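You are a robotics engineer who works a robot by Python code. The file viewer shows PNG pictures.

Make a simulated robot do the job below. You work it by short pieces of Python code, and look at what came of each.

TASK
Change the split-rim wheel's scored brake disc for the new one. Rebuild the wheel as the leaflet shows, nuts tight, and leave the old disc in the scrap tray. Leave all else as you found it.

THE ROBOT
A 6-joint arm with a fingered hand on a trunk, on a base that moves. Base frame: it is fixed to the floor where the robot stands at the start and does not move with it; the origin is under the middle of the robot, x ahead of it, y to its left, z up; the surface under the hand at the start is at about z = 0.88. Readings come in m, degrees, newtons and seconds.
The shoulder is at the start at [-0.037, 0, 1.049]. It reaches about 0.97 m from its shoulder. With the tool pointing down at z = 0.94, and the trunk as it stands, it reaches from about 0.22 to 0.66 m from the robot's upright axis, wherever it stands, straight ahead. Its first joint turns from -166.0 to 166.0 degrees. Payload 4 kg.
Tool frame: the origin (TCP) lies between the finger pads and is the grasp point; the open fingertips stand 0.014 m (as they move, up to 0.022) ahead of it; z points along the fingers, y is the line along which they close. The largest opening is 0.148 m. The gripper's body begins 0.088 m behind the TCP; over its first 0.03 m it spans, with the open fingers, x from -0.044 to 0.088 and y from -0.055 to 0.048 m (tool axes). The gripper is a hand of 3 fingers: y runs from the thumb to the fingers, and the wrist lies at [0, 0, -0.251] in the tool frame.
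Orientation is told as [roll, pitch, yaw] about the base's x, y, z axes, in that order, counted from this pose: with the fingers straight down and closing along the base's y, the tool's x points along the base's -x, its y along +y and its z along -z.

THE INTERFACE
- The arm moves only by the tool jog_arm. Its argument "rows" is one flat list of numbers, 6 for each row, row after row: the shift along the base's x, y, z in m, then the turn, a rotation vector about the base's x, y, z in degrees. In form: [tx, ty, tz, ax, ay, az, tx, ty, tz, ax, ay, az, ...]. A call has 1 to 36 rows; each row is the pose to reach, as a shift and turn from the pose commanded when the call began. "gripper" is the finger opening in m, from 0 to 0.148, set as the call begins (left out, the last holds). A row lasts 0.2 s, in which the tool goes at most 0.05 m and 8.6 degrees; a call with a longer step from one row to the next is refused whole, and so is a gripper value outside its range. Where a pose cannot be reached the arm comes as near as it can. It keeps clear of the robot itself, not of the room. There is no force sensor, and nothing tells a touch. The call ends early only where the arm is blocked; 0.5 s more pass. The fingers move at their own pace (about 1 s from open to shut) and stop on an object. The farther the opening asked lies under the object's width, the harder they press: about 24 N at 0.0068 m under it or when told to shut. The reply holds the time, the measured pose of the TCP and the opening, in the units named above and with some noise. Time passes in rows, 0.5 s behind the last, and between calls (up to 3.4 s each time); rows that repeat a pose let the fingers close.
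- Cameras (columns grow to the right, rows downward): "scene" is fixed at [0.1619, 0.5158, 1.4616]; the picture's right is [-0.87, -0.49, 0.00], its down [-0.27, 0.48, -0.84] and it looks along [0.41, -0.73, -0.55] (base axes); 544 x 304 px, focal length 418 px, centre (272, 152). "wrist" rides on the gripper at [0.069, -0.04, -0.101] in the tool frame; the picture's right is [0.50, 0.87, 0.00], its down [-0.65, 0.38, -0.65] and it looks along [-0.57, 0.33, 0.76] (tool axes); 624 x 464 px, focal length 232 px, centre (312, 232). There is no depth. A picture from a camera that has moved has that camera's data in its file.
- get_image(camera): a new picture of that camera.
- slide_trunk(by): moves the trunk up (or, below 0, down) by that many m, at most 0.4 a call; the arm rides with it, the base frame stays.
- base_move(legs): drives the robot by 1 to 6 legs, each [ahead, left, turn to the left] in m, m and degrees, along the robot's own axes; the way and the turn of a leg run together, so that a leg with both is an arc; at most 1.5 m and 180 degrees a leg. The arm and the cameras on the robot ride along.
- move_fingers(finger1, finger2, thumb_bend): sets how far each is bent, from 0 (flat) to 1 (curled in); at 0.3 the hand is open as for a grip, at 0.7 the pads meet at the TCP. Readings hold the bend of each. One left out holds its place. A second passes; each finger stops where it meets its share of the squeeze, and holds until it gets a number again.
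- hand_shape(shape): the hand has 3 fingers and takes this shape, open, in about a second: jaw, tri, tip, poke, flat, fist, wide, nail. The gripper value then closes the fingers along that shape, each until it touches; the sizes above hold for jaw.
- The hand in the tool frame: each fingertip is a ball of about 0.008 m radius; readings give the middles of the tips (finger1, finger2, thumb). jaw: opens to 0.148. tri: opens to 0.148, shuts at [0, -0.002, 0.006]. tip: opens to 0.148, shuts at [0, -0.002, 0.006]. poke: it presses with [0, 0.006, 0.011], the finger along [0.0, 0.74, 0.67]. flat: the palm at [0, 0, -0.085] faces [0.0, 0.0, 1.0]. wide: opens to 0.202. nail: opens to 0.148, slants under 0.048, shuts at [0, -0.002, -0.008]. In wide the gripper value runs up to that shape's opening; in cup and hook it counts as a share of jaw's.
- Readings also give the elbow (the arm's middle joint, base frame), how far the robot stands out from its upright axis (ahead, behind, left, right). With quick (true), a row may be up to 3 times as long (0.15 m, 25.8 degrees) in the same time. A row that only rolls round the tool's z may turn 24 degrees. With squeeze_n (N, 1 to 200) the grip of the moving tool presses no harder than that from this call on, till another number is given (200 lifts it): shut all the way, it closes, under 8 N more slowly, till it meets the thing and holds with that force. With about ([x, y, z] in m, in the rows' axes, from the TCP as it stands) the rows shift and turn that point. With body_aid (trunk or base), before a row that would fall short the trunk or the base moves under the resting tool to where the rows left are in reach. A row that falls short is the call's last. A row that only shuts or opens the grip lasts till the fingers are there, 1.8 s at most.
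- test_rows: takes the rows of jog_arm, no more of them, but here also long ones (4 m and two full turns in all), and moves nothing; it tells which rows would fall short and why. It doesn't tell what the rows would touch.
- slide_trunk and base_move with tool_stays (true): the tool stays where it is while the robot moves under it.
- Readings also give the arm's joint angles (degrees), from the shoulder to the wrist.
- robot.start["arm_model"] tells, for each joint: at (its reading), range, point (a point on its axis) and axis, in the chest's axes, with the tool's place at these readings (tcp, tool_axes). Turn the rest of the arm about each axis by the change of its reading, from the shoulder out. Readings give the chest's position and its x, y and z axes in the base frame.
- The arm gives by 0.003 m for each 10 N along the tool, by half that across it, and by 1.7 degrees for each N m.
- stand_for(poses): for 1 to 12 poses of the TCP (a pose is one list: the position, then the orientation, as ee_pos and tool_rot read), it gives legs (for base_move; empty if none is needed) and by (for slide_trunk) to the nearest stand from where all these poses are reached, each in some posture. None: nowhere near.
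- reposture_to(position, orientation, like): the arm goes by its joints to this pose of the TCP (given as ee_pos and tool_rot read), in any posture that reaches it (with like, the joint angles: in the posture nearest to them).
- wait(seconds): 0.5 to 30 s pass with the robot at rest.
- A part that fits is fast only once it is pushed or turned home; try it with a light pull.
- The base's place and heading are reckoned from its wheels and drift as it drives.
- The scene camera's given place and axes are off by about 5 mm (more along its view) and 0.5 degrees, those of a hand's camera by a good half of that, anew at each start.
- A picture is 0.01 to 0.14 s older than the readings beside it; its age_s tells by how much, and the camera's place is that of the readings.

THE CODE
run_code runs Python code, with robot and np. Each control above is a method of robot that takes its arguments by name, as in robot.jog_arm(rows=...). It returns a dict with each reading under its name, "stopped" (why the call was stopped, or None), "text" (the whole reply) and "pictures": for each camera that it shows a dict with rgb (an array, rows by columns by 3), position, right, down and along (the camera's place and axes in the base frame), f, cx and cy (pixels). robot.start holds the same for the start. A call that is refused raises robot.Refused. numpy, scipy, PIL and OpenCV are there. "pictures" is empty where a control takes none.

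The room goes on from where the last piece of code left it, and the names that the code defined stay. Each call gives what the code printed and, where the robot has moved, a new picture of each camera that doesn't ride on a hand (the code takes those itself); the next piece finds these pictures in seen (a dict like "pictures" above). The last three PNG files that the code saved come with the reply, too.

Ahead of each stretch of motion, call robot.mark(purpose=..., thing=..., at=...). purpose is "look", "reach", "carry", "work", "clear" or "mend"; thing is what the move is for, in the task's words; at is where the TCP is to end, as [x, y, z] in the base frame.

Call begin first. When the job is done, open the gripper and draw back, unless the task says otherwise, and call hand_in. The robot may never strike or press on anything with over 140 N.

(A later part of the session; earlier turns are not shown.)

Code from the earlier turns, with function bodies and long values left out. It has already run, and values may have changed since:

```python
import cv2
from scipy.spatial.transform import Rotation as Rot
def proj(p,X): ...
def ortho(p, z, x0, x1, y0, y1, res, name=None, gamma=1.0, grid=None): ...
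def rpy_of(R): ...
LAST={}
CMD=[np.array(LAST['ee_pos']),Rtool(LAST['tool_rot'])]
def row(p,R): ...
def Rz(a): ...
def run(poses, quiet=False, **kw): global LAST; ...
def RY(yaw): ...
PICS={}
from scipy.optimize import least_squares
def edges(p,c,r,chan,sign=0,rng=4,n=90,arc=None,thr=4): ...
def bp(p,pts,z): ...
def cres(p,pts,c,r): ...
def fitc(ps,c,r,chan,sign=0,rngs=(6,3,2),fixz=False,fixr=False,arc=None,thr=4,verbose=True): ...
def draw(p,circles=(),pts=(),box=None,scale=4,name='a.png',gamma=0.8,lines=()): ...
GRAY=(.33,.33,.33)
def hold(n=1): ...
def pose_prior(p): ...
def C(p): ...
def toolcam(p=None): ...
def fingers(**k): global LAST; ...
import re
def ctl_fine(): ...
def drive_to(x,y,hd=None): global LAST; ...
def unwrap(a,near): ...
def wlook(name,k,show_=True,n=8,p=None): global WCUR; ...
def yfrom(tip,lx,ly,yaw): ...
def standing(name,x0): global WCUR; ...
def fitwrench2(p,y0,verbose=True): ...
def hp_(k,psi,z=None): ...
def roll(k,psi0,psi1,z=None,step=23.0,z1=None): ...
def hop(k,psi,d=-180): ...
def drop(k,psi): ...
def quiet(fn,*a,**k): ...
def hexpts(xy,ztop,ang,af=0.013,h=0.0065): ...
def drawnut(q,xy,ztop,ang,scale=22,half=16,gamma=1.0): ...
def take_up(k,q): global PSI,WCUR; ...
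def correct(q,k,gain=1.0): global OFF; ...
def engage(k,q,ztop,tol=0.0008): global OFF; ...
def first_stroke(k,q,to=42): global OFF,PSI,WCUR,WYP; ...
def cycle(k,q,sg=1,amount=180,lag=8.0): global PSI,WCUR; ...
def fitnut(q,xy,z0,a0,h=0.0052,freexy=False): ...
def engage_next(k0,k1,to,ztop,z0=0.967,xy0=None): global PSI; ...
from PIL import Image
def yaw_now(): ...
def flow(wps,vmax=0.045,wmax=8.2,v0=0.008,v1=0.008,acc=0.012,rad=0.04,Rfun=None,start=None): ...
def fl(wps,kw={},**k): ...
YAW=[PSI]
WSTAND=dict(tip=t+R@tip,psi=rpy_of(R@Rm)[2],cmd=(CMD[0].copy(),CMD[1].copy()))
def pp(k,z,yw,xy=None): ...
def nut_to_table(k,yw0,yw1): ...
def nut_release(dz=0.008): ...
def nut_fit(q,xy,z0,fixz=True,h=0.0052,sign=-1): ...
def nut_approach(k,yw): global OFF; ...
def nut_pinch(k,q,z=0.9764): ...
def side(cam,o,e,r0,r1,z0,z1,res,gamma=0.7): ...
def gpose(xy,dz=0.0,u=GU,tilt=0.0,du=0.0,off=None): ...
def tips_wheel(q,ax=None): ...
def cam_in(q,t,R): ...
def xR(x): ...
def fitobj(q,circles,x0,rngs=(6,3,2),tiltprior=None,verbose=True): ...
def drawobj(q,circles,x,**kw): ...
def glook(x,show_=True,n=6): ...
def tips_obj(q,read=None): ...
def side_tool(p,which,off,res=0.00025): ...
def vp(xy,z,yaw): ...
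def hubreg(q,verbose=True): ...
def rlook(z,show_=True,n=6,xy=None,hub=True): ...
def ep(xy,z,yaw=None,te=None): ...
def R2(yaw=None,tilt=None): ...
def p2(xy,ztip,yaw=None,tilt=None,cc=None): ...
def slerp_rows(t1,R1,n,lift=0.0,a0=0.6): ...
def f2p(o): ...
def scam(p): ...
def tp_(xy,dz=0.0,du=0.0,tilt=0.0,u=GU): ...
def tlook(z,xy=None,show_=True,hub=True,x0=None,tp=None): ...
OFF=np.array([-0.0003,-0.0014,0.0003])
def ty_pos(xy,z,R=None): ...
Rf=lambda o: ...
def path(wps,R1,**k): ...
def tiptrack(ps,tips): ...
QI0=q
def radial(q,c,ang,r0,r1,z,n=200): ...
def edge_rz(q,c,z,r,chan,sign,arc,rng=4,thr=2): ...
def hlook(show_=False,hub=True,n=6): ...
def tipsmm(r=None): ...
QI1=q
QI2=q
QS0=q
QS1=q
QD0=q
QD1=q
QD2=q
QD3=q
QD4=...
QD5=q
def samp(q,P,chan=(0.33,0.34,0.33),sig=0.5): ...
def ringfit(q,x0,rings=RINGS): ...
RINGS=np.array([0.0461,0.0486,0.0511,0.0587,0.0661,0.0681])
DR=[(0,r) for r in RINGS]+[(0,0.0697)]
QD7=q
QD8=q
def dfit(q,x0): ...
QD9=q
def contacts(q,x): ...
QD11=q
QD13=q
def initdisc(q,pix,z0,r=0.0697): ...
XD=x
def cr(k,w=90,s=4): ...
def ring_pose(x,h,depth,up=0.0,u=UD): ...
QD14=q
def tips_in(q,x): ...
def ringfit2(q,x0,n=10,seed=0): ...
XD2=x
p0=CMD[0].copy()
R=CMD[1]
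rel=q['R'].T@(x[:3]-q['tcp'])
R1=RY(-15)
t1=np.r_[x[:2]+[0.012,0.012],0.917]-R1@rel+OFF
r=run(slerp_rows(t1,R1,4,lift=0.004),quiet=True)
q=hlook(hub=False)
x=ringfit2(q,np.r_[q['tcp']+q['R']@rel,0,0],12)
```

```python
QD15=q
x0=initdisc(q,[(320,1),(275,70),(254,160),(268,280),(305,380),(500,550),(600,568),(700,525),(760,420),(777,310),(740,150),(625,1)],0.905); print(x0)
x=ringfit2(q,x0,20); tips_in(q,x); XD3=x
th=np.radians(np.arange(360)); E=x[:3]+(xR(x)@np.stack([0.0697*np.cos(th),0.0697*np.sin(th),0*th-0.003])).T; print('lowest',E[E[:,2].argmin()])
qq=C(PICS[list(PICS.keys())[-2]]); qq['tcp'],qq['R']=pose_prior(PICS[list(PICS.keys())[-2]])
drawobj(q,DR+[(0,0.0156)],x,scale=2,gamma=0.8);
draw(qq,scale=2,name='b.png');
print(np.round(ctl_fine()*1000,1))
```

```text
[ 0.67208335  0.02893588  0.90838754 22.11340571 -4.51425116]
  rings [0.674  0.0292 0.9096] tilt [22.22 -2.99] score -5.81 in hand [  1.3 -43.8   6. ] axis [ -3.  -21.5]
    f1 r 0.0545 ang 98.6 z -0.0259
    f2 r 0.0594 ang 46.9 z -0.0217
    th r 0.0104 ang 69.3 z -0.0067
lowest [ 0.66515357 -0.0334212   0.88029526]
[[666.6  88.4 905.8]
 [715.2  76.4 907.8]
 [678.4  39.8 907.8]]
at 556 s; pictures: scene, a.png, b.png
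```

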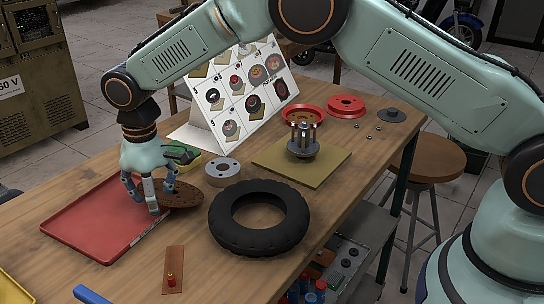

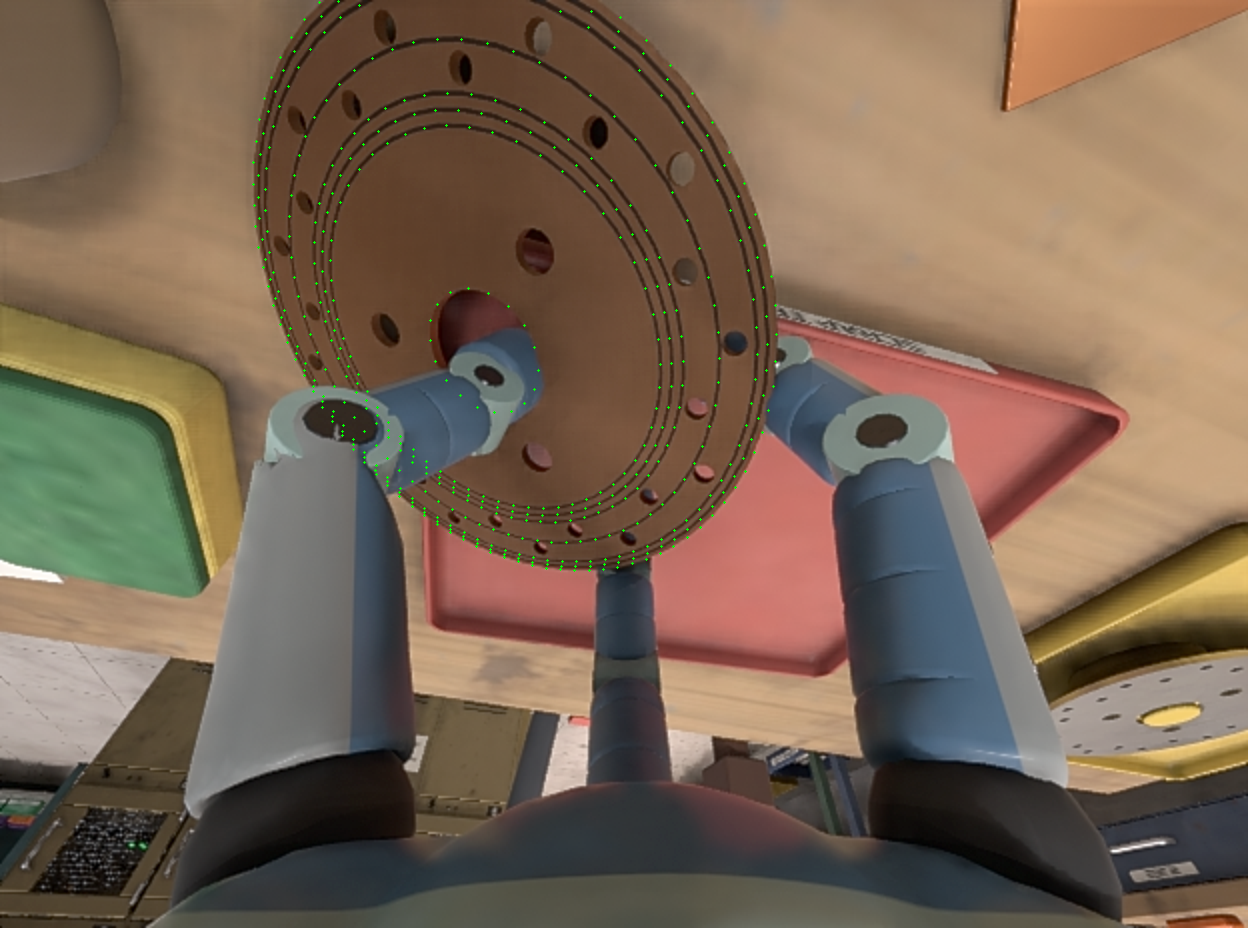

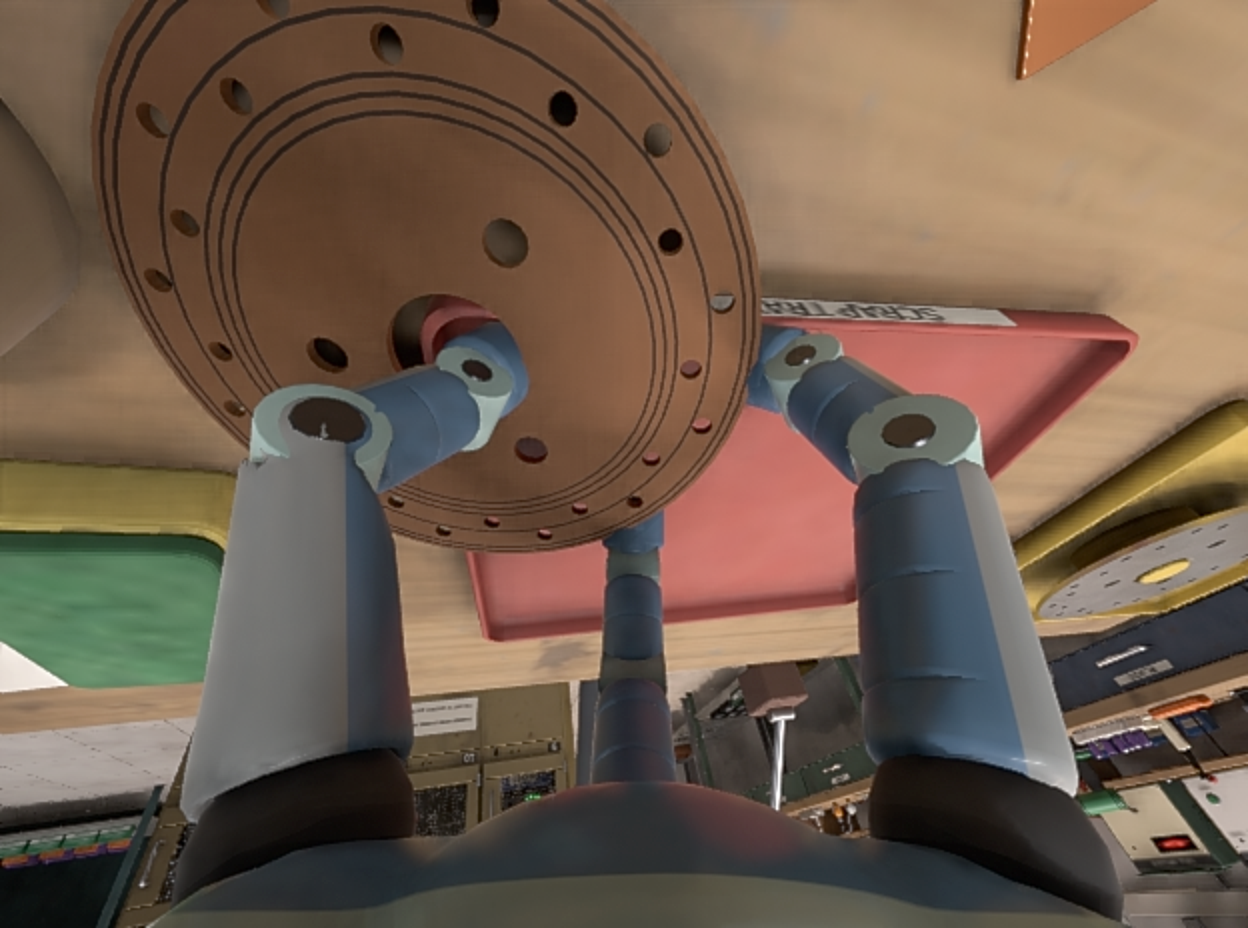

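```python
p0=CMD[0].copy(); YAW[0]=-15
robot.mark(purpose='carry',thing='scored brake disc',at=[0.738,0.138,0.903])
ps=flow([(p0+[0.012,0.012,0.005],-12,0.012),(np.r_[0.738,0.137,p0[2]+0.004]+OFF*[1,1,0],0,0.018),(np.r_[0.739,0.140,0.9025]+OFF,0,0.008)],v0=0.005,v1=0.004,rad=0.008,acc=0.006)
tx=robot.test_rows(rows=[float(v) for p,R in ps for v in row(p,R)])['text']; print(len(ps),tx)
assert tx.startswith('every')
r=run(ps,quiet=True); YAW[0]=0; print(r['bend'],tipsmm())
q=hlook(hub=False); draw(q,scale=2,name='a.png');
```

```text
9 every row is in reach
fingertips at the last pose, as now bent (base frame): [[0.714, 0.151, 0.893], [0.764, 0.152, 0.895], [0.738, 0.107, 0.895]]
   err mm [-1.3  2.  -0.3] deg [-0.3 -0.1 -0. ] w 0.0302
[0.61, 0.62, 0.6] [[21.5, 8.8, 8.6], [-20.1, 8.3, 8.3], [0.1, -30.7, 8.6]]
at 558 s; pictures: scene, a.png
```

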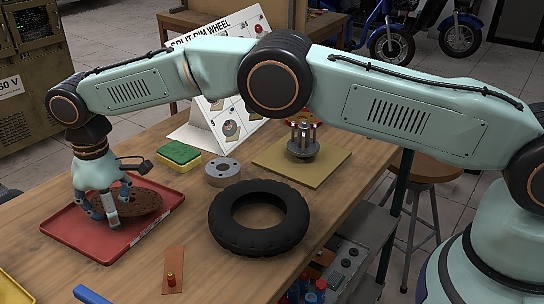

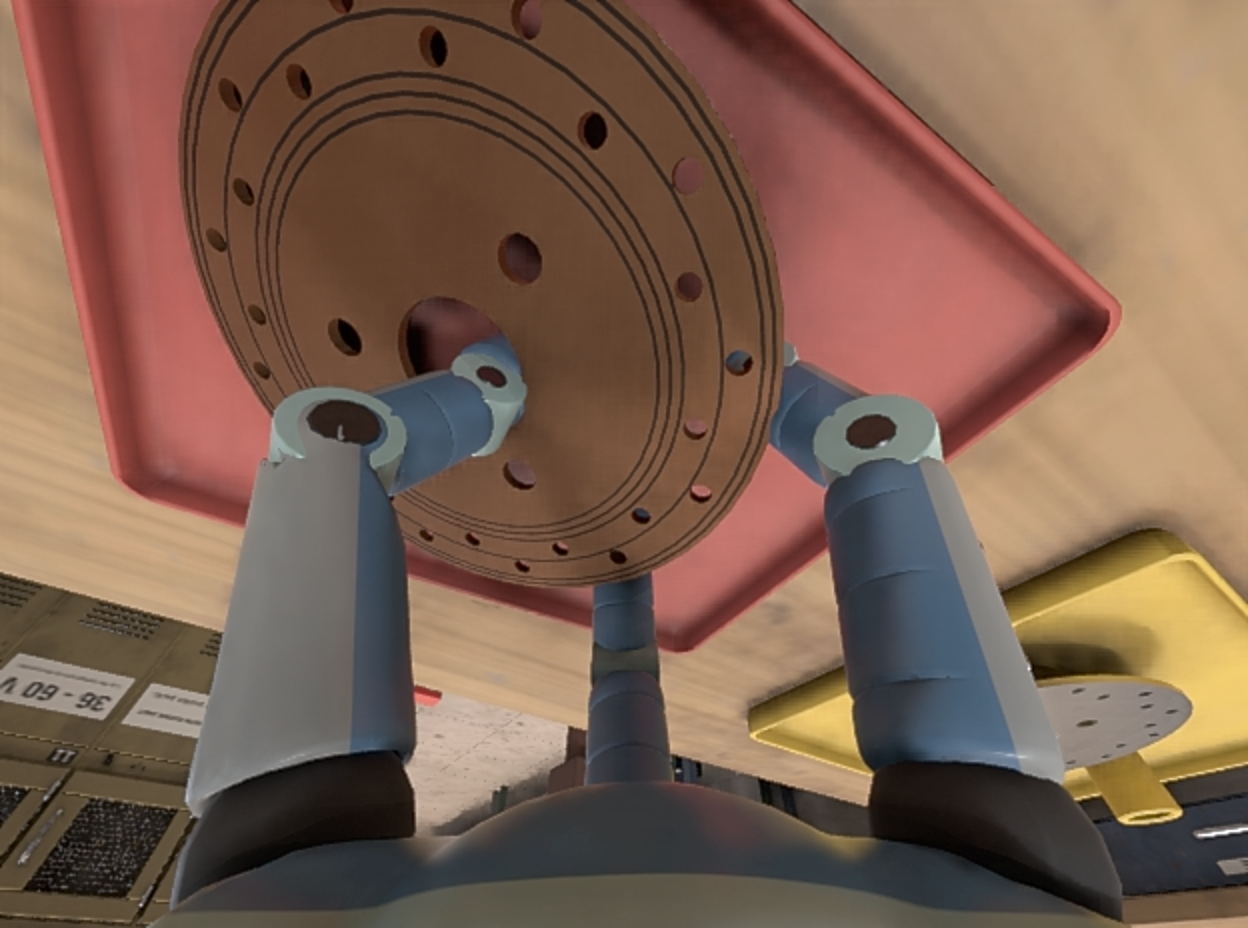

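```python
robot.mark(purpose='clear',thing='scored brake disc',at=[float(v) for v in CMD[0]+[0,0,0.1]])
r=fingers(finger1=0.44,finger2=0.44,thumb_bend=0.55)
q=hlook(hub=False); draw(q,scale=2,name='a.png');
print(WSTAND)
```

```text
fingers None [0.41, 0.44, 0.54] [[55.0, 28.2, 7.2], [-48.0, 25.4, 8.7], [0.1, -41.0, 8.1]] [0.7376, 0.1404, 0.902]
{'tip': array([0.52167492, 0.32794397, 0.87878279]), 'psi': np.float64(-0.07380500189016116), 'cmd': (array([0.52222686, 0.32814381, 0.99120691]), array([[-0.99993133,  0.00782404, -0.00872459],
       [ 0.00810883,  0.99941918, -0.03309915],
       [ 0.00846055, -0.03316762, -0.99941399]]))}
at 559 s; pictures: scene, a.png
```

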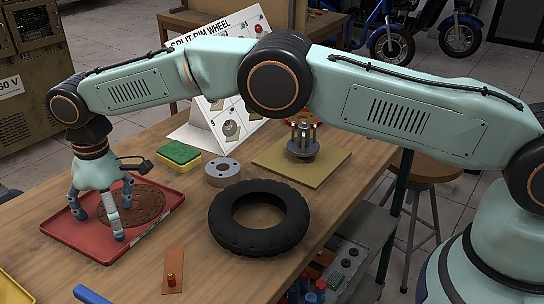

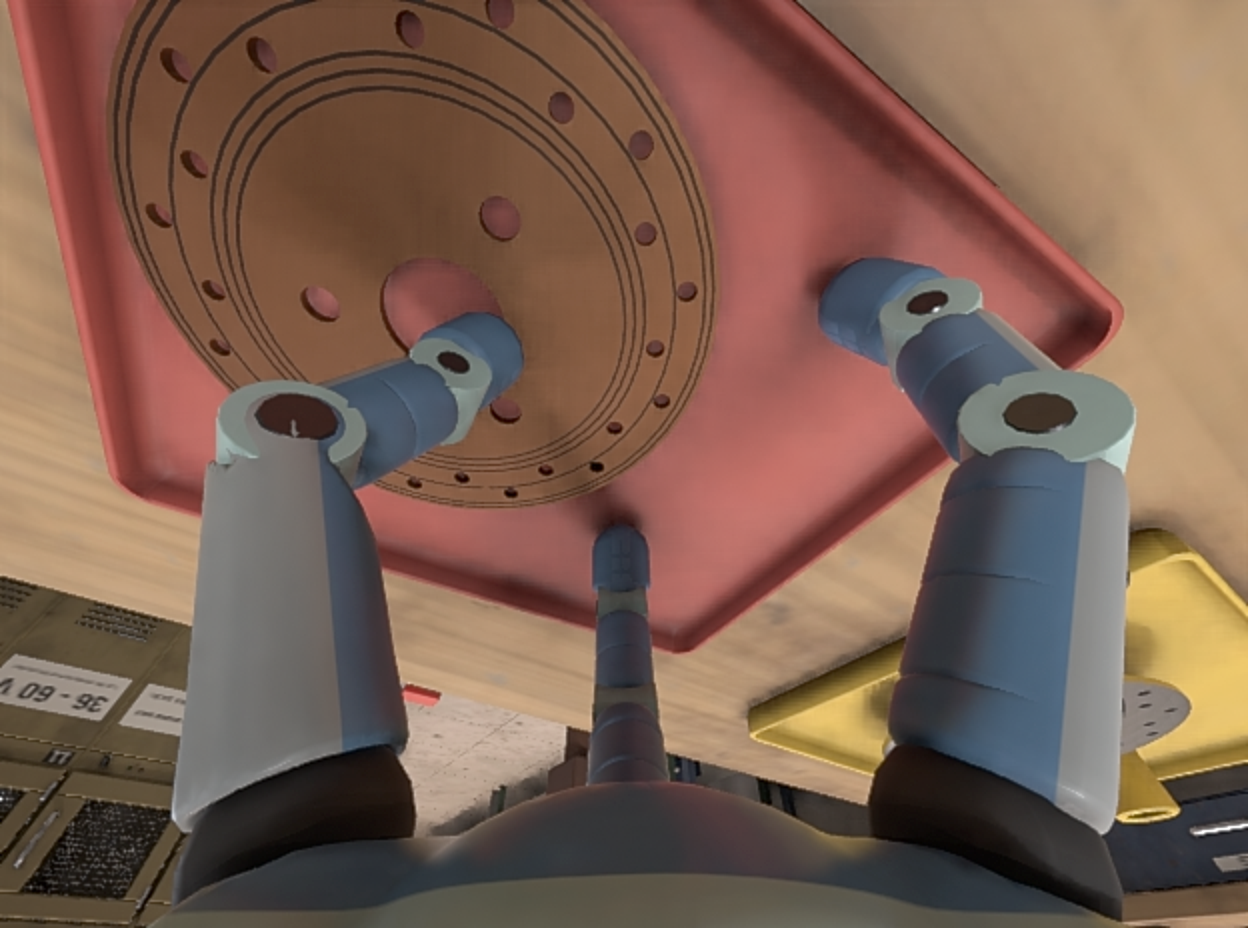

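```python
from scipy import ndimage as ndi
def dots(qq,which,off=0.0095):
    cam=toolcam(qq); res=0.0002
    e=np.array([0.866,0.5,0]) if which==0 else np.array([0,-1.,0]); nrm=np.array([0.5,-0.866,0]) if which==0 else np.array([1.,0,0])
    rs=np.arange(0.02,0.105,res); zs=np.arange(-0.065,0.0,res); Z,Rr=np.meshgrid(zs,rs,indexing='ij')
    uv=proj(cam,Rr[...,None]*e+Z[...,None]*np.array([0,0,1.])+off*nrm).astype(np.float32)
    im=cv2.remap(qq['rgb'],uv[...,0]-0.5,uv[...,1]-0.5,cv2.INTER_CUBIC).astype(float)
    green=((im[...,1]-im[...,0])>8)&((im[...,1]-im[...,2])>-3)
    out=[]
    for z0,z1,ra,rb in ((-0.056,-0.038,0.0058,0.0072),(-0.022,-0.008,0.0042,0.0056)):
        k=np.hypot(*np.mgrid[-40:41,-40:41])*res; ring=((k>ra)&(k<rb)).astype(float); core=(k<ra*0.55).astype(float)
        g=im.mean(2); sc=cv2.filter2D(green.astype(float),-1,ring/ring.sum())*(cv2.filter2D(g,-1,ring/ring.sum())-cv2.filter2D(g,-1,core/core.sum()))
        sc[(Z<z0)|(Z>z1)]=-1; i=np.unravel_index(sc.argmax(),sc.shape)
        m=(np.hypot(Z-Z[i],Rr-Rr[i])<ra*1.0)&(~green); out.append((Rr[m].mean()*1000,Z[m].mean()*1000))
    tip=np.array(qq['read']['fingertips'][which]); out.append((tip@e*1000,tip[2]*1000)); o=np.array(out)
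    a=[np.degrees(np.arctan2(o[i+1,0]-o[i,0],o[i+1,1]-o[i,1])) for i in (0,1)]
    return o,a
for nm_,qq in (('free .16',QD1),('free .148',QD5),('fingers',QD7),('free .137',QI0),('free .12',QD4),('free .118',QS0),('free .115',QD13),('free .10',QD0),('grip1',QD2),('grip1 up',QD3),('grip2',QD8),('grip2 up',QD9),('grip3',QD11),('rim',QI1),('rim up',QI2),('spacer',QS1),('free .075',QD14)):
    s=nm_.ljust(10)
    for w in (0,2):
        o,a=dots(qq,w); s+=' | b%.2f'%qq['read']['bend'][w]+' '.join('(%5.1f,%5.1f)'%tuple(v) for v in o)+' mid %5.1f dist %5.1f'%tuple(a)
    print(s)
```

```text
free .16   | b0.25( 70.3,-49.6) ( 83.2,-18.9) ( 87.4,  2.4) mid  22.9 dist  11.0 | b0.23( 69.6,-49.2) ( 84.6,-19.8) ( 88.0,  3.0) mid  27.0 dist   8.6
free .148  | b0.30( 67.0,-47.2) ( 78.4,-16.0) ( 81.7,  6.2) mid  20.2 dist   8.3 | b0.30( 68.3,-48.3) ( 79.0,-16.7) ( 82.6,  6.6) mid  18.7 dist   8.9
fingers    | b0.23( 69.9,-49.2) ( 84.0,-19.1) ( 89.8,  1.7) mid  25.0 dist  15.6 | b0.27( 67.9,-48.4) ( 79.5,-16.7) ( 82.6,  6.6) mid  20.0 dist   7.6
free .137  | b0.33( 69.2,-48.8) ( 76.9,-16.6) ( 76.6,  6.0) mid  13.5 dist  -0.8 | b0.33( 69.0,-48.6) ( 76.3,-16.6) ( 76.0,  6.1) mid  13.0 dist  -0.8
free .12   | b0.37( 69.4,-47.9) ( 61.7,-19.8) ( 68.1,  5.8) mid -15.3 dist  14.1 | b0.38( 71.2,-52.8) ( 73.0,-19.0) ( 69.0,  6.2) mid   3.0 dist  -9.0
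free .118  | b0.38( 69.3,-48.8) ( 73.0,-15.5) ( 66.6,  6.0) mid   6.4 dist -16.5 | b0.38( 69.9,-49.1) ( 69.2,-16.4) ( 66.7,  5.9) mid  -1.3 dist  -6.3
free .115  | b0.39( 69.1,-48.7) ( 72.3,-15.7) ( 65.1,  6.0) mid   5.4 dist -18.3 | b0.39( 70.2,-49.7) ( 68.2,-16.7) ( 66.6,  6.1) mid  -3.5 dist  -3.9
free .10   | b0.43( 68.0,-48.1) ( 67.6,-15.1) ( 58.2,  5.6) mid  -0.7 dist -24.4 | b0.43( 69.2,-49.1) ( 61.2,-16.9) ( 57.8,  6.1) mid -13.9 dist  -8.5
grip1      | b0.35( 68.5,-47.8) ( 76.0,-14.6) ( 72.8,  6.9) mid  12.6 dist  -8.4 | b0.33( 68.5,-48.2) ( 75.8,-16.1) ( 76.1,  7.2) mid  12.7 dist   0.8
grip1 up   | b0.35( 68.1,-47.7) ( 75.0,-14.7) ( 72.3,  7.0) mid  11.9 dist  -7.2 | b0.33( 68.4,-48.2) ( 75.3,-16.1) ( 76.1,  7.2) mid  12.1 dist   2.0
grip2      | b0.32( 69.4,-48.5) ( 79.1,-16.0) ( 77.9,  4.8) mid  16.6 dist  -3.4 | b0.35( 69.5,-49.3) ( 72.1,-15.5) ( 70.7,  6.9) mid   4.4 dist  -3.6
grip2 up   | b0.32( 69.6,-48.2) ( 79.8,-15.1) ( 78.9,  4.9) mid  17.1 dist  -2.8 | b0.35( 69.8,-49.1) ( 71.6,-15.6) ( 70.7,  6.9) mid   3.1 dist  -2.2
grip3      | b0.37( 68.4,-48.2) ( 74.7,-15.7) ( 69.5,  6.4) mid  10.9 dist -13.2 | b0.33( 70.3,-49.6) ( 77.7,-17.3) ( 78.7,  5.6) mid  12.9 dist   2.6
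rim        | b0.43( 67.9,-47.6) ( 68.2,-14.0) ( 58.4,  6.7) mid   0.5 dist -25.2 | b0.43( 69.2,-48.8) ( 62.1,-16.2) ( 60.4,  5.3) mid -12.2 dist  -4.6
rim up     | b0.43( 67.9,-47.6) ( 68.1,-13.9) ( 58.4,  6.7) mid   0.3 dist -25.1 | b0.43( 68.9,-48.3) ( 62.2,-16.4) ( 60.4,  5.3) mid -12.0 dist  -4.7
spacer     | b0.51( 63.8,-44.9) ( 58.4,-11.6) ( 45.0,  4.7) mid  -9.1 dist -39.4 | b0.50( 65.8,-46.4) ( 51.7,-16.5) ( 44.8,  5.8) mid -25.2 dist -17.2
free .075  | b0.50( 65.6,-45.4) ( 46.2,-20.6) ( 44.2,  5.8) mid -38.1 dist  -4.4 | b0.50( 65.8,-46.4) ( 51.8,-16.3) ( 45.0,  6.2) mid -24.9 dist -16.9
at 559 s; pictures: none, as the robot has not moved
```

```python
QT=q
# boss centre in two views
for qq,px in ((QD15,(1170,713)),(QD14,(1140,550))):
    for z in (0.905,0.912,0.92): print(z,np.round(bp(qq,np.array([px])/2,z)[0][0],4))
k2=list(PICS.keys())
ortho(QD15,0.912,0.68,0.92,0.28,0.56,0.0004,'a.png',0.8,0.02)
a=C(PICS['w31']); ortho(a,0.912,0.68,0.92,0.28,0.56,0.0004,'b.png',1.2,0.02)
a=C(PICS['w142']); ortho(a,0.912,0.68,0.92,0.28,0.56,0.0004,'c.png',1.2,0.02);
```

```text
0.905 [0.8059 0.4339 0.905 ]
0.912 [0.7934 0.4092 0.912 ]
0.92 [0.7792 0.381  0.92  ]
0.905 [0.809  0.4375 0.905 ]
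0.912 [0.795  0.4109 0.912 ]
0.92 [0.779  0.3805 0.92  ]
at 559 s; pictures: a.png, b.png, c.png
```

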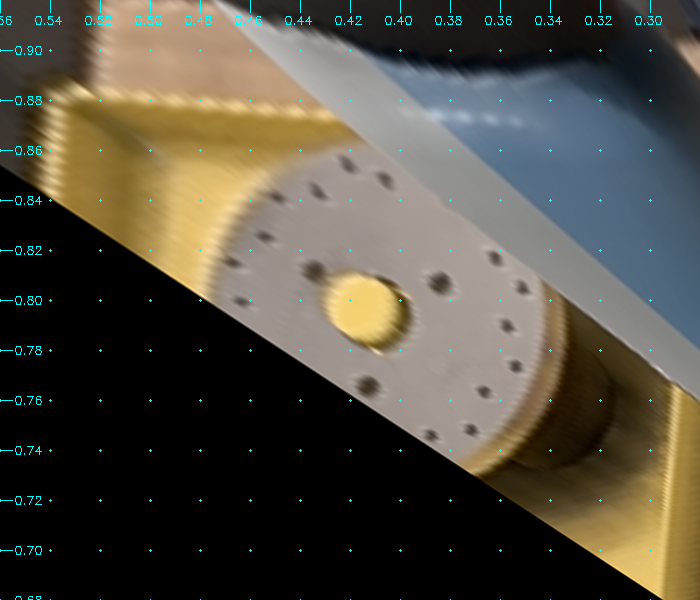

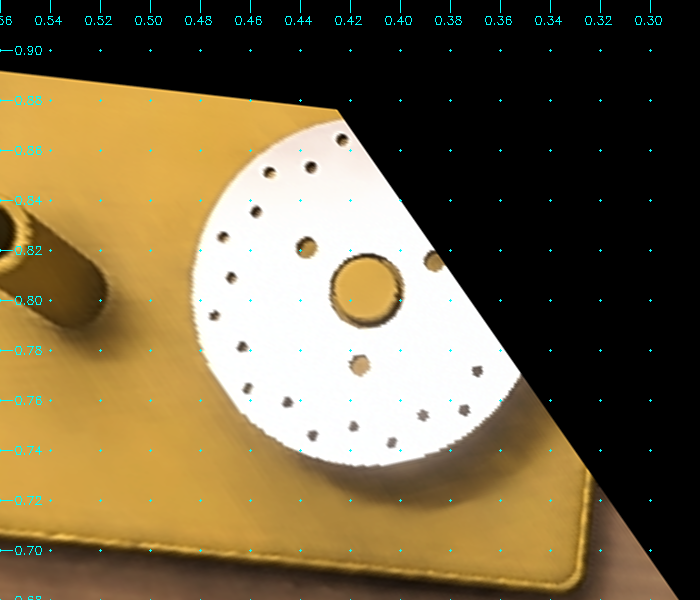

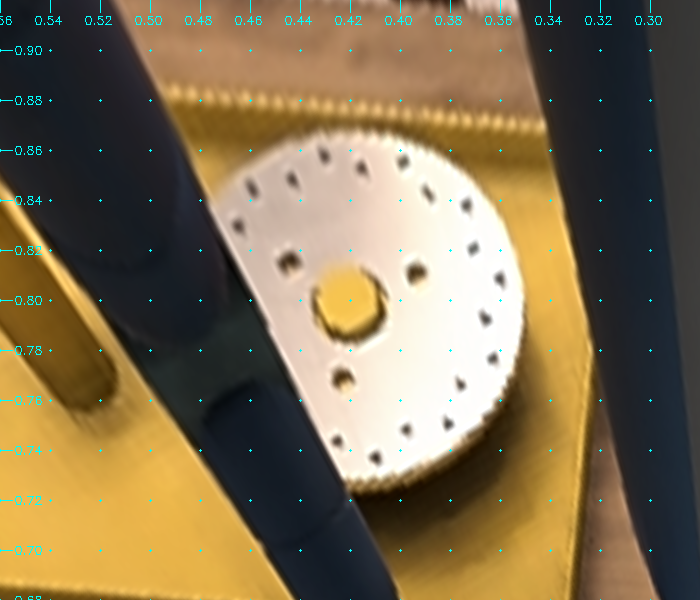

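```python
B=np.array(LAST['robot x, y, heading'][:2])
for az,z,yw in ((11.5,0.908,0),(11.5,0.96,0),(-54,1.02,-60),(-54,0.92,-60)):
    ok=[]
    for rr_ in (0.66,0.68,0.69,0.70,0.705,0.71,0.72):
        xy=B+rr_*np.array([np.cos(np.radians(az)),np.sin(np.radians(az))])
        t=robot.test_rows(rows=[float(v) for v in row(*vp(xy,z,yw))])['text']; ok.append(t.startswith('every'))
    print(az,z,ok)
print(robot.stand_for(poses=[[0.798,0.418,0.908,0,0,0],[0.5086,-0.2524,1.02,0,0,-60],[0.5086,-0.2524,0.92,0,0,-60]]))
```

```text
11.5 0.908 [True, True, True, True, True, True, False]
11.5 0.96 [True, True, True, True, True, False, False]
-54 1.02 [True, True, True, True, True, True, False]
-54 0.92 [True, True, True, True, True, True, True]
{'stopped': None, 'text': 'legs: None\nby: None', 'legs': None, 'by': None, 'pictures': {}}
at 559 s; pictures: scene
```

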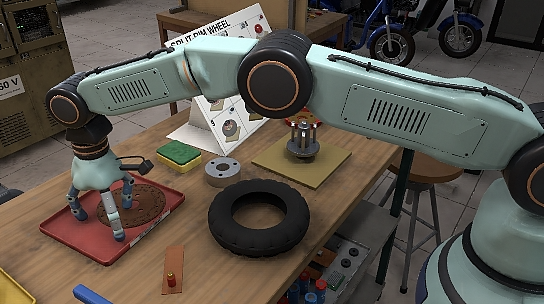

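```python
BASE_W=list(LAST['robot x, y, heading'])
p0=CMD[0].copy(); YAW[0]=0
robot.mark(purpose='clear',thing='scored brake disc',at=[0.7495,0.0565,0.98])
r=fl([(p0+[0,0,0.055],0),(np.r_[0.7495,0.0565,0.98],0)],v0=0.01,v1=0.01,rad=0.025)
q=hlook(hub=False); draw(q,scale=1.5,name='b.png')
robot.mark(purpose='reach',thing='new brake disc',at=[0.798,0.418,0.91])
r=drive_to(0.124,0.30)
q=hlook(hub=False); QN0=q; draw(q,scale=2,name='a.png'); print(CMD[0],rpy_of(CMD[1]))
```

```text
err mm [ 0.2 -0.1 -1.5] deg [ 0.  -0.1  0.2] w 0.0651
   rows 6 t 561.1 pos [0.7497, 0.0564, 0.9785] rot [0.0, -0.1, 0.2] bend [0.44, 0.44, 0.55] q7 -80.0
t 565.2 stopped None pos [0.7959, 0.436, 0.9777] rot [-0.1, 0.0, 0.9] w 0.0651 bend [0.44, 0.44, 0.55]
   q [-9.6, 58.5, 0.0, 40.7, -1.1, 75.1, -79.9] base [0.1265, 0.3091, 0.9] trunk [-0.299, 0.018] out [0.748, 0.26, 0.352, 0.26]
   aim - reading mm [-0.5 -0.2  0.1]
[0.79543895 0.43580962 0.97777841] [-0.1  0.   0.9]
at 565 s; pictures: scene, b.png, a.png
```

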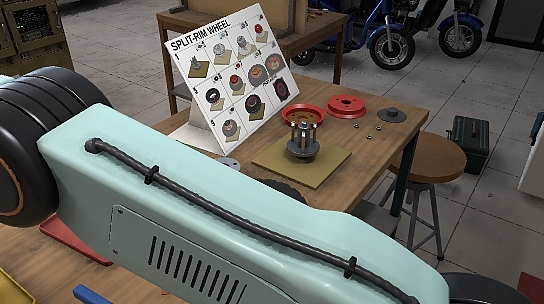

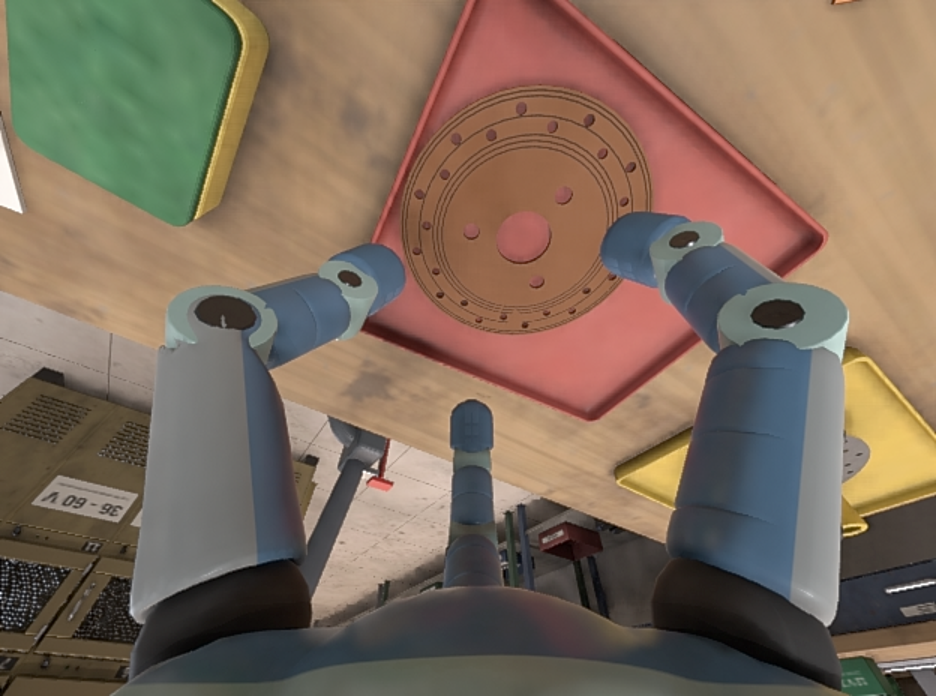

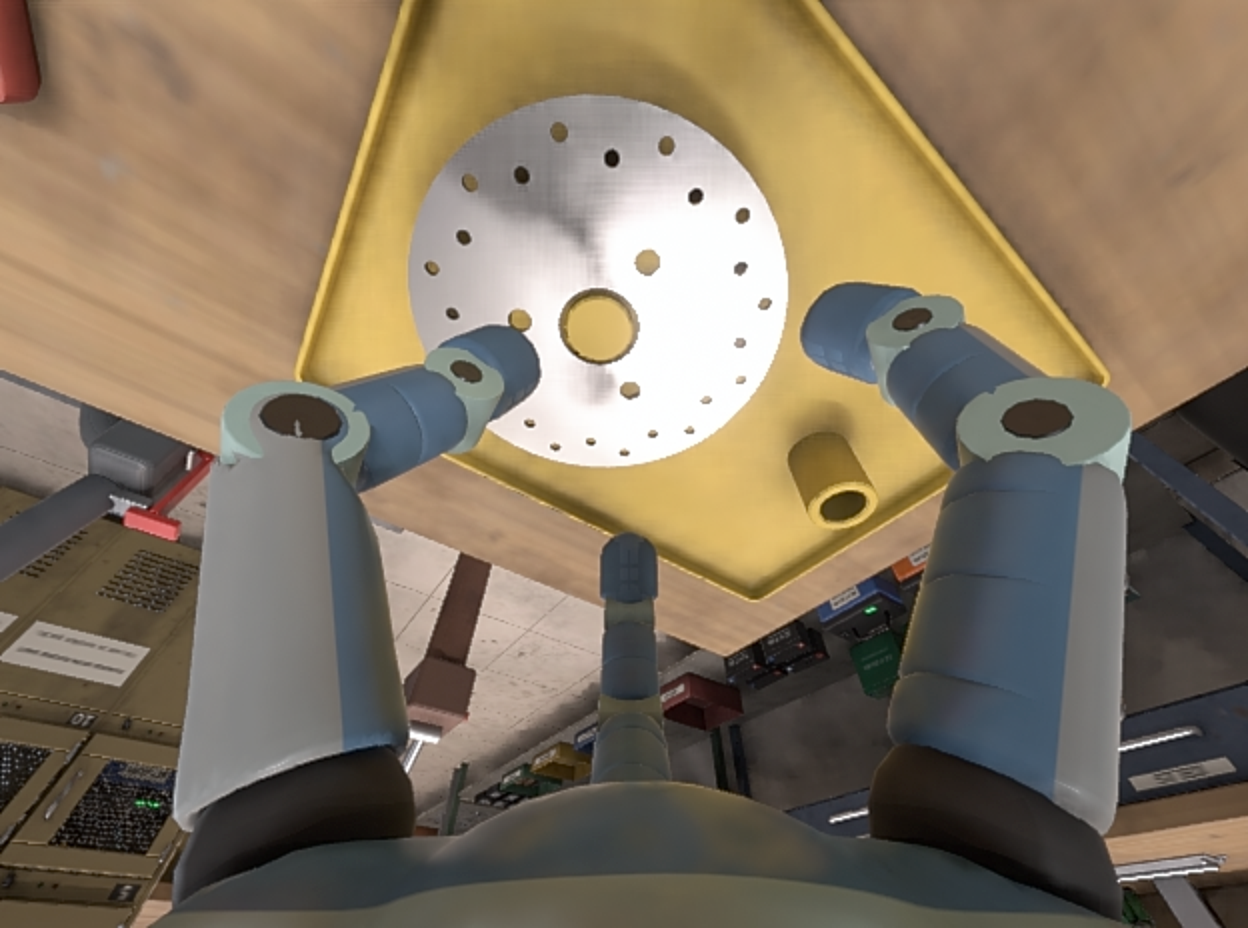

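```python
def R6(x): return Rot.from_rotvec([x[3],x[4],0],degrees=True).as_matrix()@Rz(x[5])
def fit6(q,circ_,x0,rngs=(4,3,2),tiltprior=None,verbose=True,thr=3):
    """circ_: (cx,cy,cz,r,chan,sign,n[,arc]); x: centre, tilt x, tilt y, yaw"""
    x=np.array(x0,float)
    for rng in rngs:
        cam=cam_in(q,x[:3],R6(x))
        E=[]
        for c in circ_:
            px=c[3]*cam['f']/np.linalg.norm(cam['position']-c[:3])
            E.append(edges(cam,c[:3],c[3],c[4],c[5],min(rng,max(1.5,0.8*px)),n=c[6],thr=thr,arc=c[7] if len(c)>7 else None))
        def f(y):
            cam=cam_in(q,y[:3],R6(y))
            r=[cres(cam,e,c[:3],c[3]) for c,e in zip(circ_,E) if len(e)]
            return np.concatenate(r+([(y[3:5]-np.array(x0[3:5]))/tiltprior] if tiltprior else [])+[[(y[5]-x0[5])/20]])
        s=least_squares(f,x,loss='cauchy',f_scale=0.3,x_scale=[1e-3]*3+[1,1,1]); x=s.x
    if verbose:
        Rr=q['R'].T@R6(x)
        print('  fit',np.round(x[:3],4),'tilt',np.round(x[3:5],2),'yaw %.2f'%x[5],'n',sum(len(e) for e in E),'res %.2f'%np.median(np.abs(s.fun)),'| in hand',np.round(q['R'].T@(x[:3]-q['tcp'])*1000,1),'axis',np.round(np.degrees(Rr[:2,2]),1),'ang %.1f'%np.degrees(np.arctan2(Rr[1,0],Rr[0,0])))
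    return x
def draw6(q,circ_,x,**kw): return draw(cam_in(q,x[:3],R6(x)),circles=[np.array(c[:4],float) for c in circ_],**kw)
pol=lambda r,a,z=0:(r*np.cos(np.radians(a)),r*np.sin(np.radians(a)),z)
BLUE=(0,0,1)
x=fitobj(q,[(0,0.070,BLUE,-1,4)],[0.797,0.421,0.9115,0,0],rngs=(10,5,3,2),tiltprior=0.05)
im=ortho(q,x[2],x[0]-0.08,x[0]+0.08,x[1]-0.08,x[1]+0.08,0.0002,'a.png',1.0)
m=(im[...,2]<120); lab,n=ndi.label(m)
out=[]
for i in range(1,n+1):
    ii=np.argwhere(lab==i)
    if 200<len(ii)<30000:
        c=ii.mean(0); v=np.array([0.08-c[0]*0.0002,0.08-c[1]*0.0002]); out.append((round(np.hypot(*v),4),round(np.degrees(np.arctan2(v[1],v[0])),1),round(np.sqrt(len(ii)/np.pi)*0.0002,4)))
print(sorted(out,key=lambda t:(round(t[0],2),t[1])))
```

```text
obj [0.8014 0.4256 0.9092] tilt xy [-0.  0.] n [86] res 0.17
[(np.float64(0.0002), np.float64(-92.0), np.float64(0.0151)), (np.float64(0.0299), np.float64(54.7), np.float64(0.004)), (np.float64(0.03), np.float64(175.0), np.float64(0.004)), (np.float64(0.0549), np.float64(-95.1), np.float64(0.0025)), (np.float64(0.0549), np.float64(-65.1), np.float64(0.0025)), (np.float64(0.0621), np.float64(-170.0), np.float64(0.0025)), (np.float64(0.0551), np.float64(-155.0), np.float64(0.0025)), (np.float64(0.0619), np.float64(-80.1), np.float64(0.0026)), (np.float64(0.0592), np.float64(-48.4), np.float64(0.0028)), (np.float64(0.0551), np.float64(-37.4), np.float64(0.0077)), (np.float64(0.055), np.float64(-5.0), np.float64(0.0021)), (np.float64(0.062), np.float64(10.0), np.float64(0.002)), (np.float64(0.0551), np.float64(25.0), np.float64(0.002)), (np.float64(0.0621), np.float64(40.0), np.float64(0.0018)), (np.float64(0.0552), np.float64(55.1), np.float64(0.0017)), (np.float64(0.0621), np.float64(130.0), np.float64(0.002)), (np.float64(0.055), np.float64(145.0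), np.float64(0.002)), (np.float64(0.062), np.float64(160.0), np.float64(0.0022)), (np.float64(0.0551), np.float64(175.1), np.float64(0.0023))]
at 565 s; pictures: a.png
```

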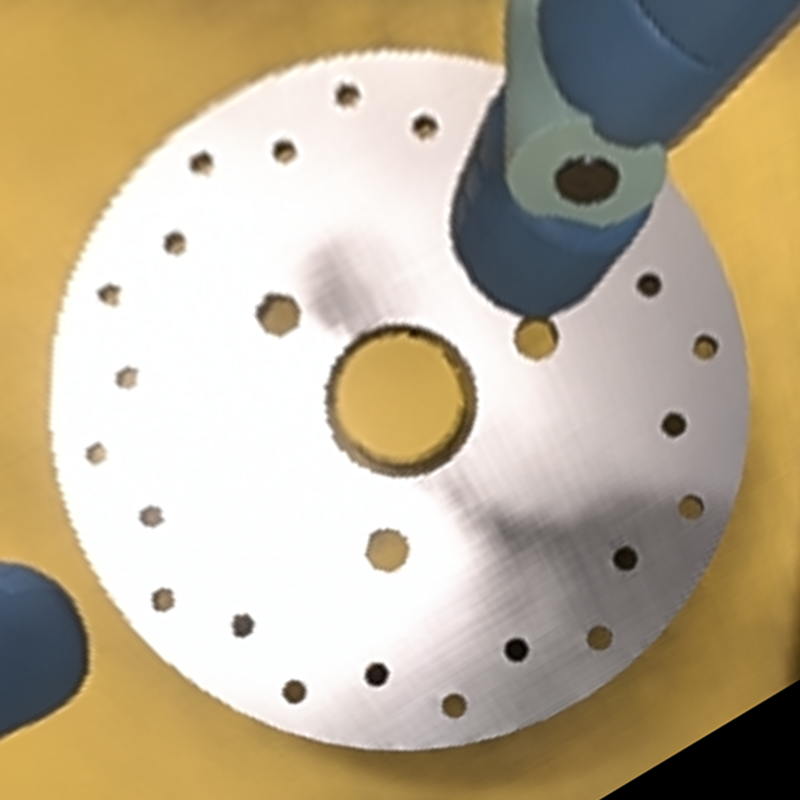

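```python
NDC=[(0,0,0,0.070,BLUE,0,120),(0,0,0,0.0156,BLUE,0,24)]+[(*pol(0.030,a),0.0045,BLUE,0,10) for a in (0,120,240)]+[(*pol(0.055,a),0.0025,BLUE,0,6) for a in range(0,360,30)]+[(*pol(0.062,a+15),0.0025,BLUE,0,6) for a in range(0,360,30)]
XN=fit6(q,NDC,[0.8014,0.4256,0.9092,0,0,55.0],tiltprior=0.1)
im=ortho(q,0.894,0.68,0.92,0.30,0.62,0.0004,None,0.9,0.02).copy()
for a in (150,30,270):
    c=XN[:2]+0.088*np.array(pol(1,a)[:2]); cv2.circle(im,(int((0.62-c[1])/0.0004),int((0.92-c[0])/0.0004)),int(0.009/0.0004),(0,255,0),1)
Image.fromarray(im).save('a.png')
HOLD=fitc([q],[0.822,0.562,0.925],0.011,GRAY,1,rngs=(8,4,2),fixz=True)[0]
```

```text
fit [0.8014 0.4256 0.9092] tilt [0.01 0.  ] yaw 54.95 n 307 res 0.24 | in hand [ -4.8 -10.6  68.7] axis [-0.  -0.1] ang 125.9
circle [0.8142 0.5597 0.925  0.0134] n [67] med res px 0.59
at 565 s; pictures: a.png
```

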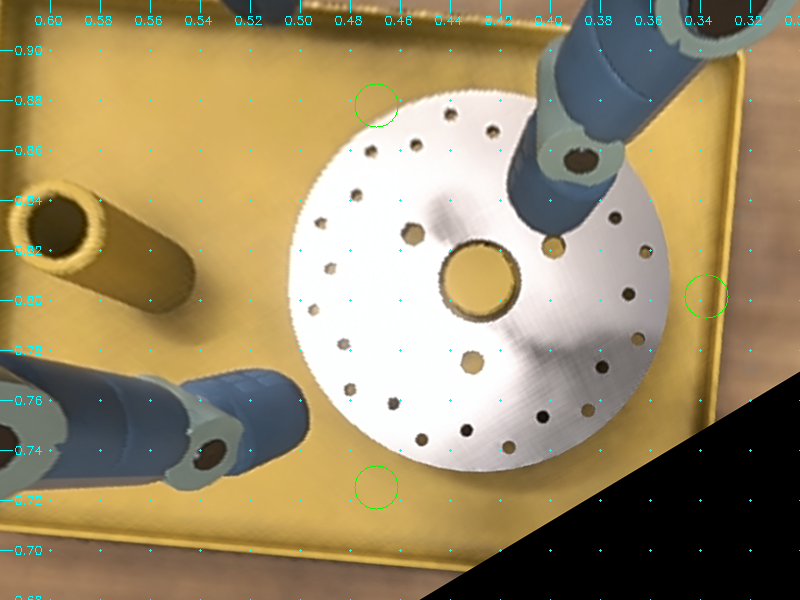

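```python
YN=0.9; YAW[0]=YN
off=CMD[0]-q['tcp']
goal=np.r_[XN[:2]+[0,0.001],0.9057]+off*[1,1,0]+[0.0004,0,0.0003]
robot.mark(purpose='reach',thing='new brake disc',at=[float(v) for v in goal])
ps=flow([(goal+[0,0,0.04],YN,0.014),(goal,YN,0.014)],v0=0.006,v1=0.004,rad=0.012)
print([np.round(p,3).tolist() for p,R in ps])
r=run(ps,quiet=True,gripper=0.154); print(r['bend'],tipsmm())
q=hlook(hub=False); QN1=q; x=fit6(q,NDC,XN,rngs=(6,4,3,2),tiltprior=0.2); print('cmd-prior',np.round((CMD[0]-q['tcp'])*1000,1))
draw6(q,NDC,x,scale=2,gamma=1.0);
def ftips():
    T=ctl_fine(); return (T-CMD[0])@CMD[1]
T0=ftips(); print(np.round(T0*1000,2))
```

```text
[[0.797, 0.433, 0.968], [0.799, 0.429, 0.955], [0.801, 0.427, 0.942], [0.801, 0.426, 0.929], [0.801, 0.426, 0.915], [0.801, 0.426, 0.906]]
   err mm [ 2.1 -0.8 -2.2] deg [-0.1 -0.  -0. ] w 0.1528
[0.28, 0.28, 0.27] [[73.1, 41.7, 4.0], [-74.0, 41.8, 4.3], [-0.3, -85.8, 5.1]]
  fit [0.8015 0.4249 0.9087] tilt [ 0.01 -0.14] yaw 54.97 n 318 res 0.24 | in hand [ 1.2 -0.3 -4.1] axis [ 0.1 -0.1] ang 125.9
cmd-prior [-1.9  1.   1.4]
[[ 72.57  42.15   3.8 ]
 [-74.45  42.04   3.4 ]
 [ -0.24 -85.01   4.6 ]]
at 567 s; pictures: scene, a.png
```

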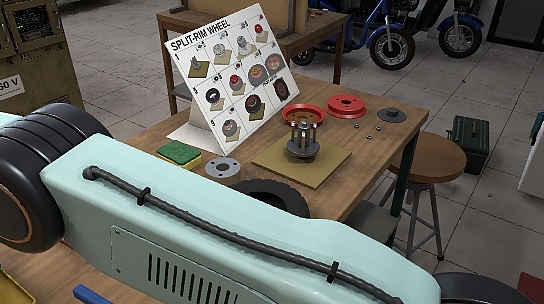

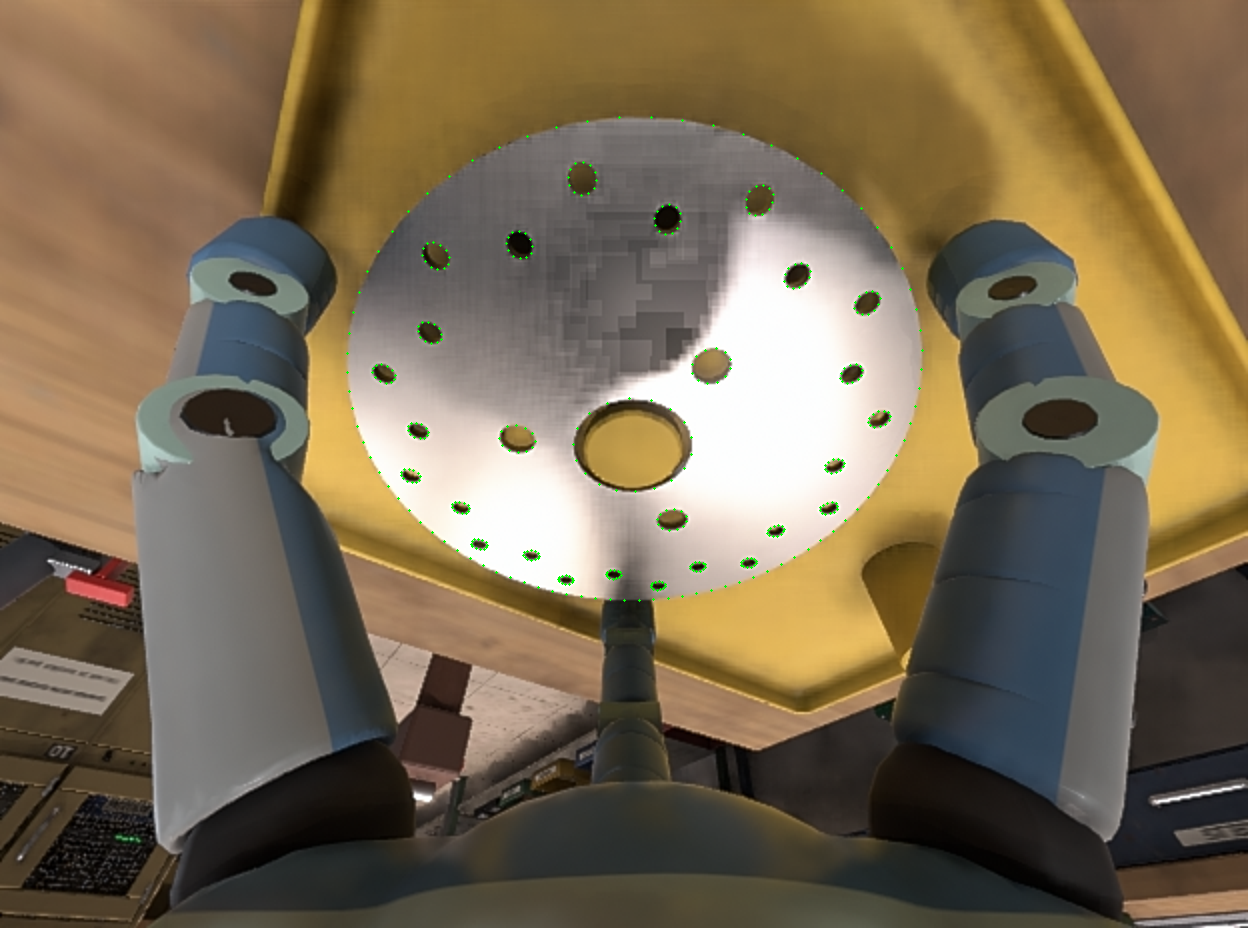

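```python
def gaps(q,x,T=None):
    T=ftips() if T is None else T
    T=T-(T0.mean(0)*[1,1,0])-[0,0,T0[:,2].mean()-0.0046]
    c=q['R'].T@(x[:3]-q['tcp']); print('   tips rho',np.round(np.hypot(T[:,0],T[:,1])*1000,2),'z',np.round(T[:,2]*1000,1),'tip - edge',np.round((np.hypot(*(T[:,:2]-c[:2]).T)-0.070)*1000,2))
    for w in (0,2):
        o,a=dots(q,w); print('   ',' '.join('(%5.1f,%5.1f)'%tuple(v) for v in o),'mid %5.1f dist %5.1f'%tuple(a))
r=run(hold(1),quiet=True,gripper=0.1335); print(r['bend'],tipsmm())
q=hlook(hub=False); QN2=q; x=fit6(q,NDC,x,rngs=(6,4,3,2),tiltprior=1); print('cmd-prior',np.round((CMD[0]-q['tcp'])*1000,1)); gaps(q,x)
draw6(q,NDC,x,scale=2,gamma=1.0);
```

```text
err mm [ 2.3 -0.7 -2.2] deg [-0.2 -0.  -0.1] w 0.1349
[0.35, 0.35, 0.33] [[64.0, 36.5, 6.3], [-62.1, 36.6, 6.8], [0.1, -74.5, 6.9]]
  fit [0.8015 0.4247 0.9092] tilt [ 0.37 -0.02] yaw 54.82 n 316 res 0.27 | in hand [ 1.1 -0.8 -4.4] axis [-0.  -0.6] ang 126.0
cmd-prior [-1.8  0.6  1.3]
   tips rho [73.99 72.4  74.74] z [6.5 7.3 7.3] tip - edge [3.41 3.81 3.91]
    ( 68.5,-48.1) ( 76.3,-15.2) ( 73.7,  6.3) mid  13.3 dist  -6.9
    ( 68.2,-48.3) ( 74.3,-15.8) ( 74.5,  6.9) mid  10.7 dist   0.4
at 568 s; pictures: scene, a.png
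```

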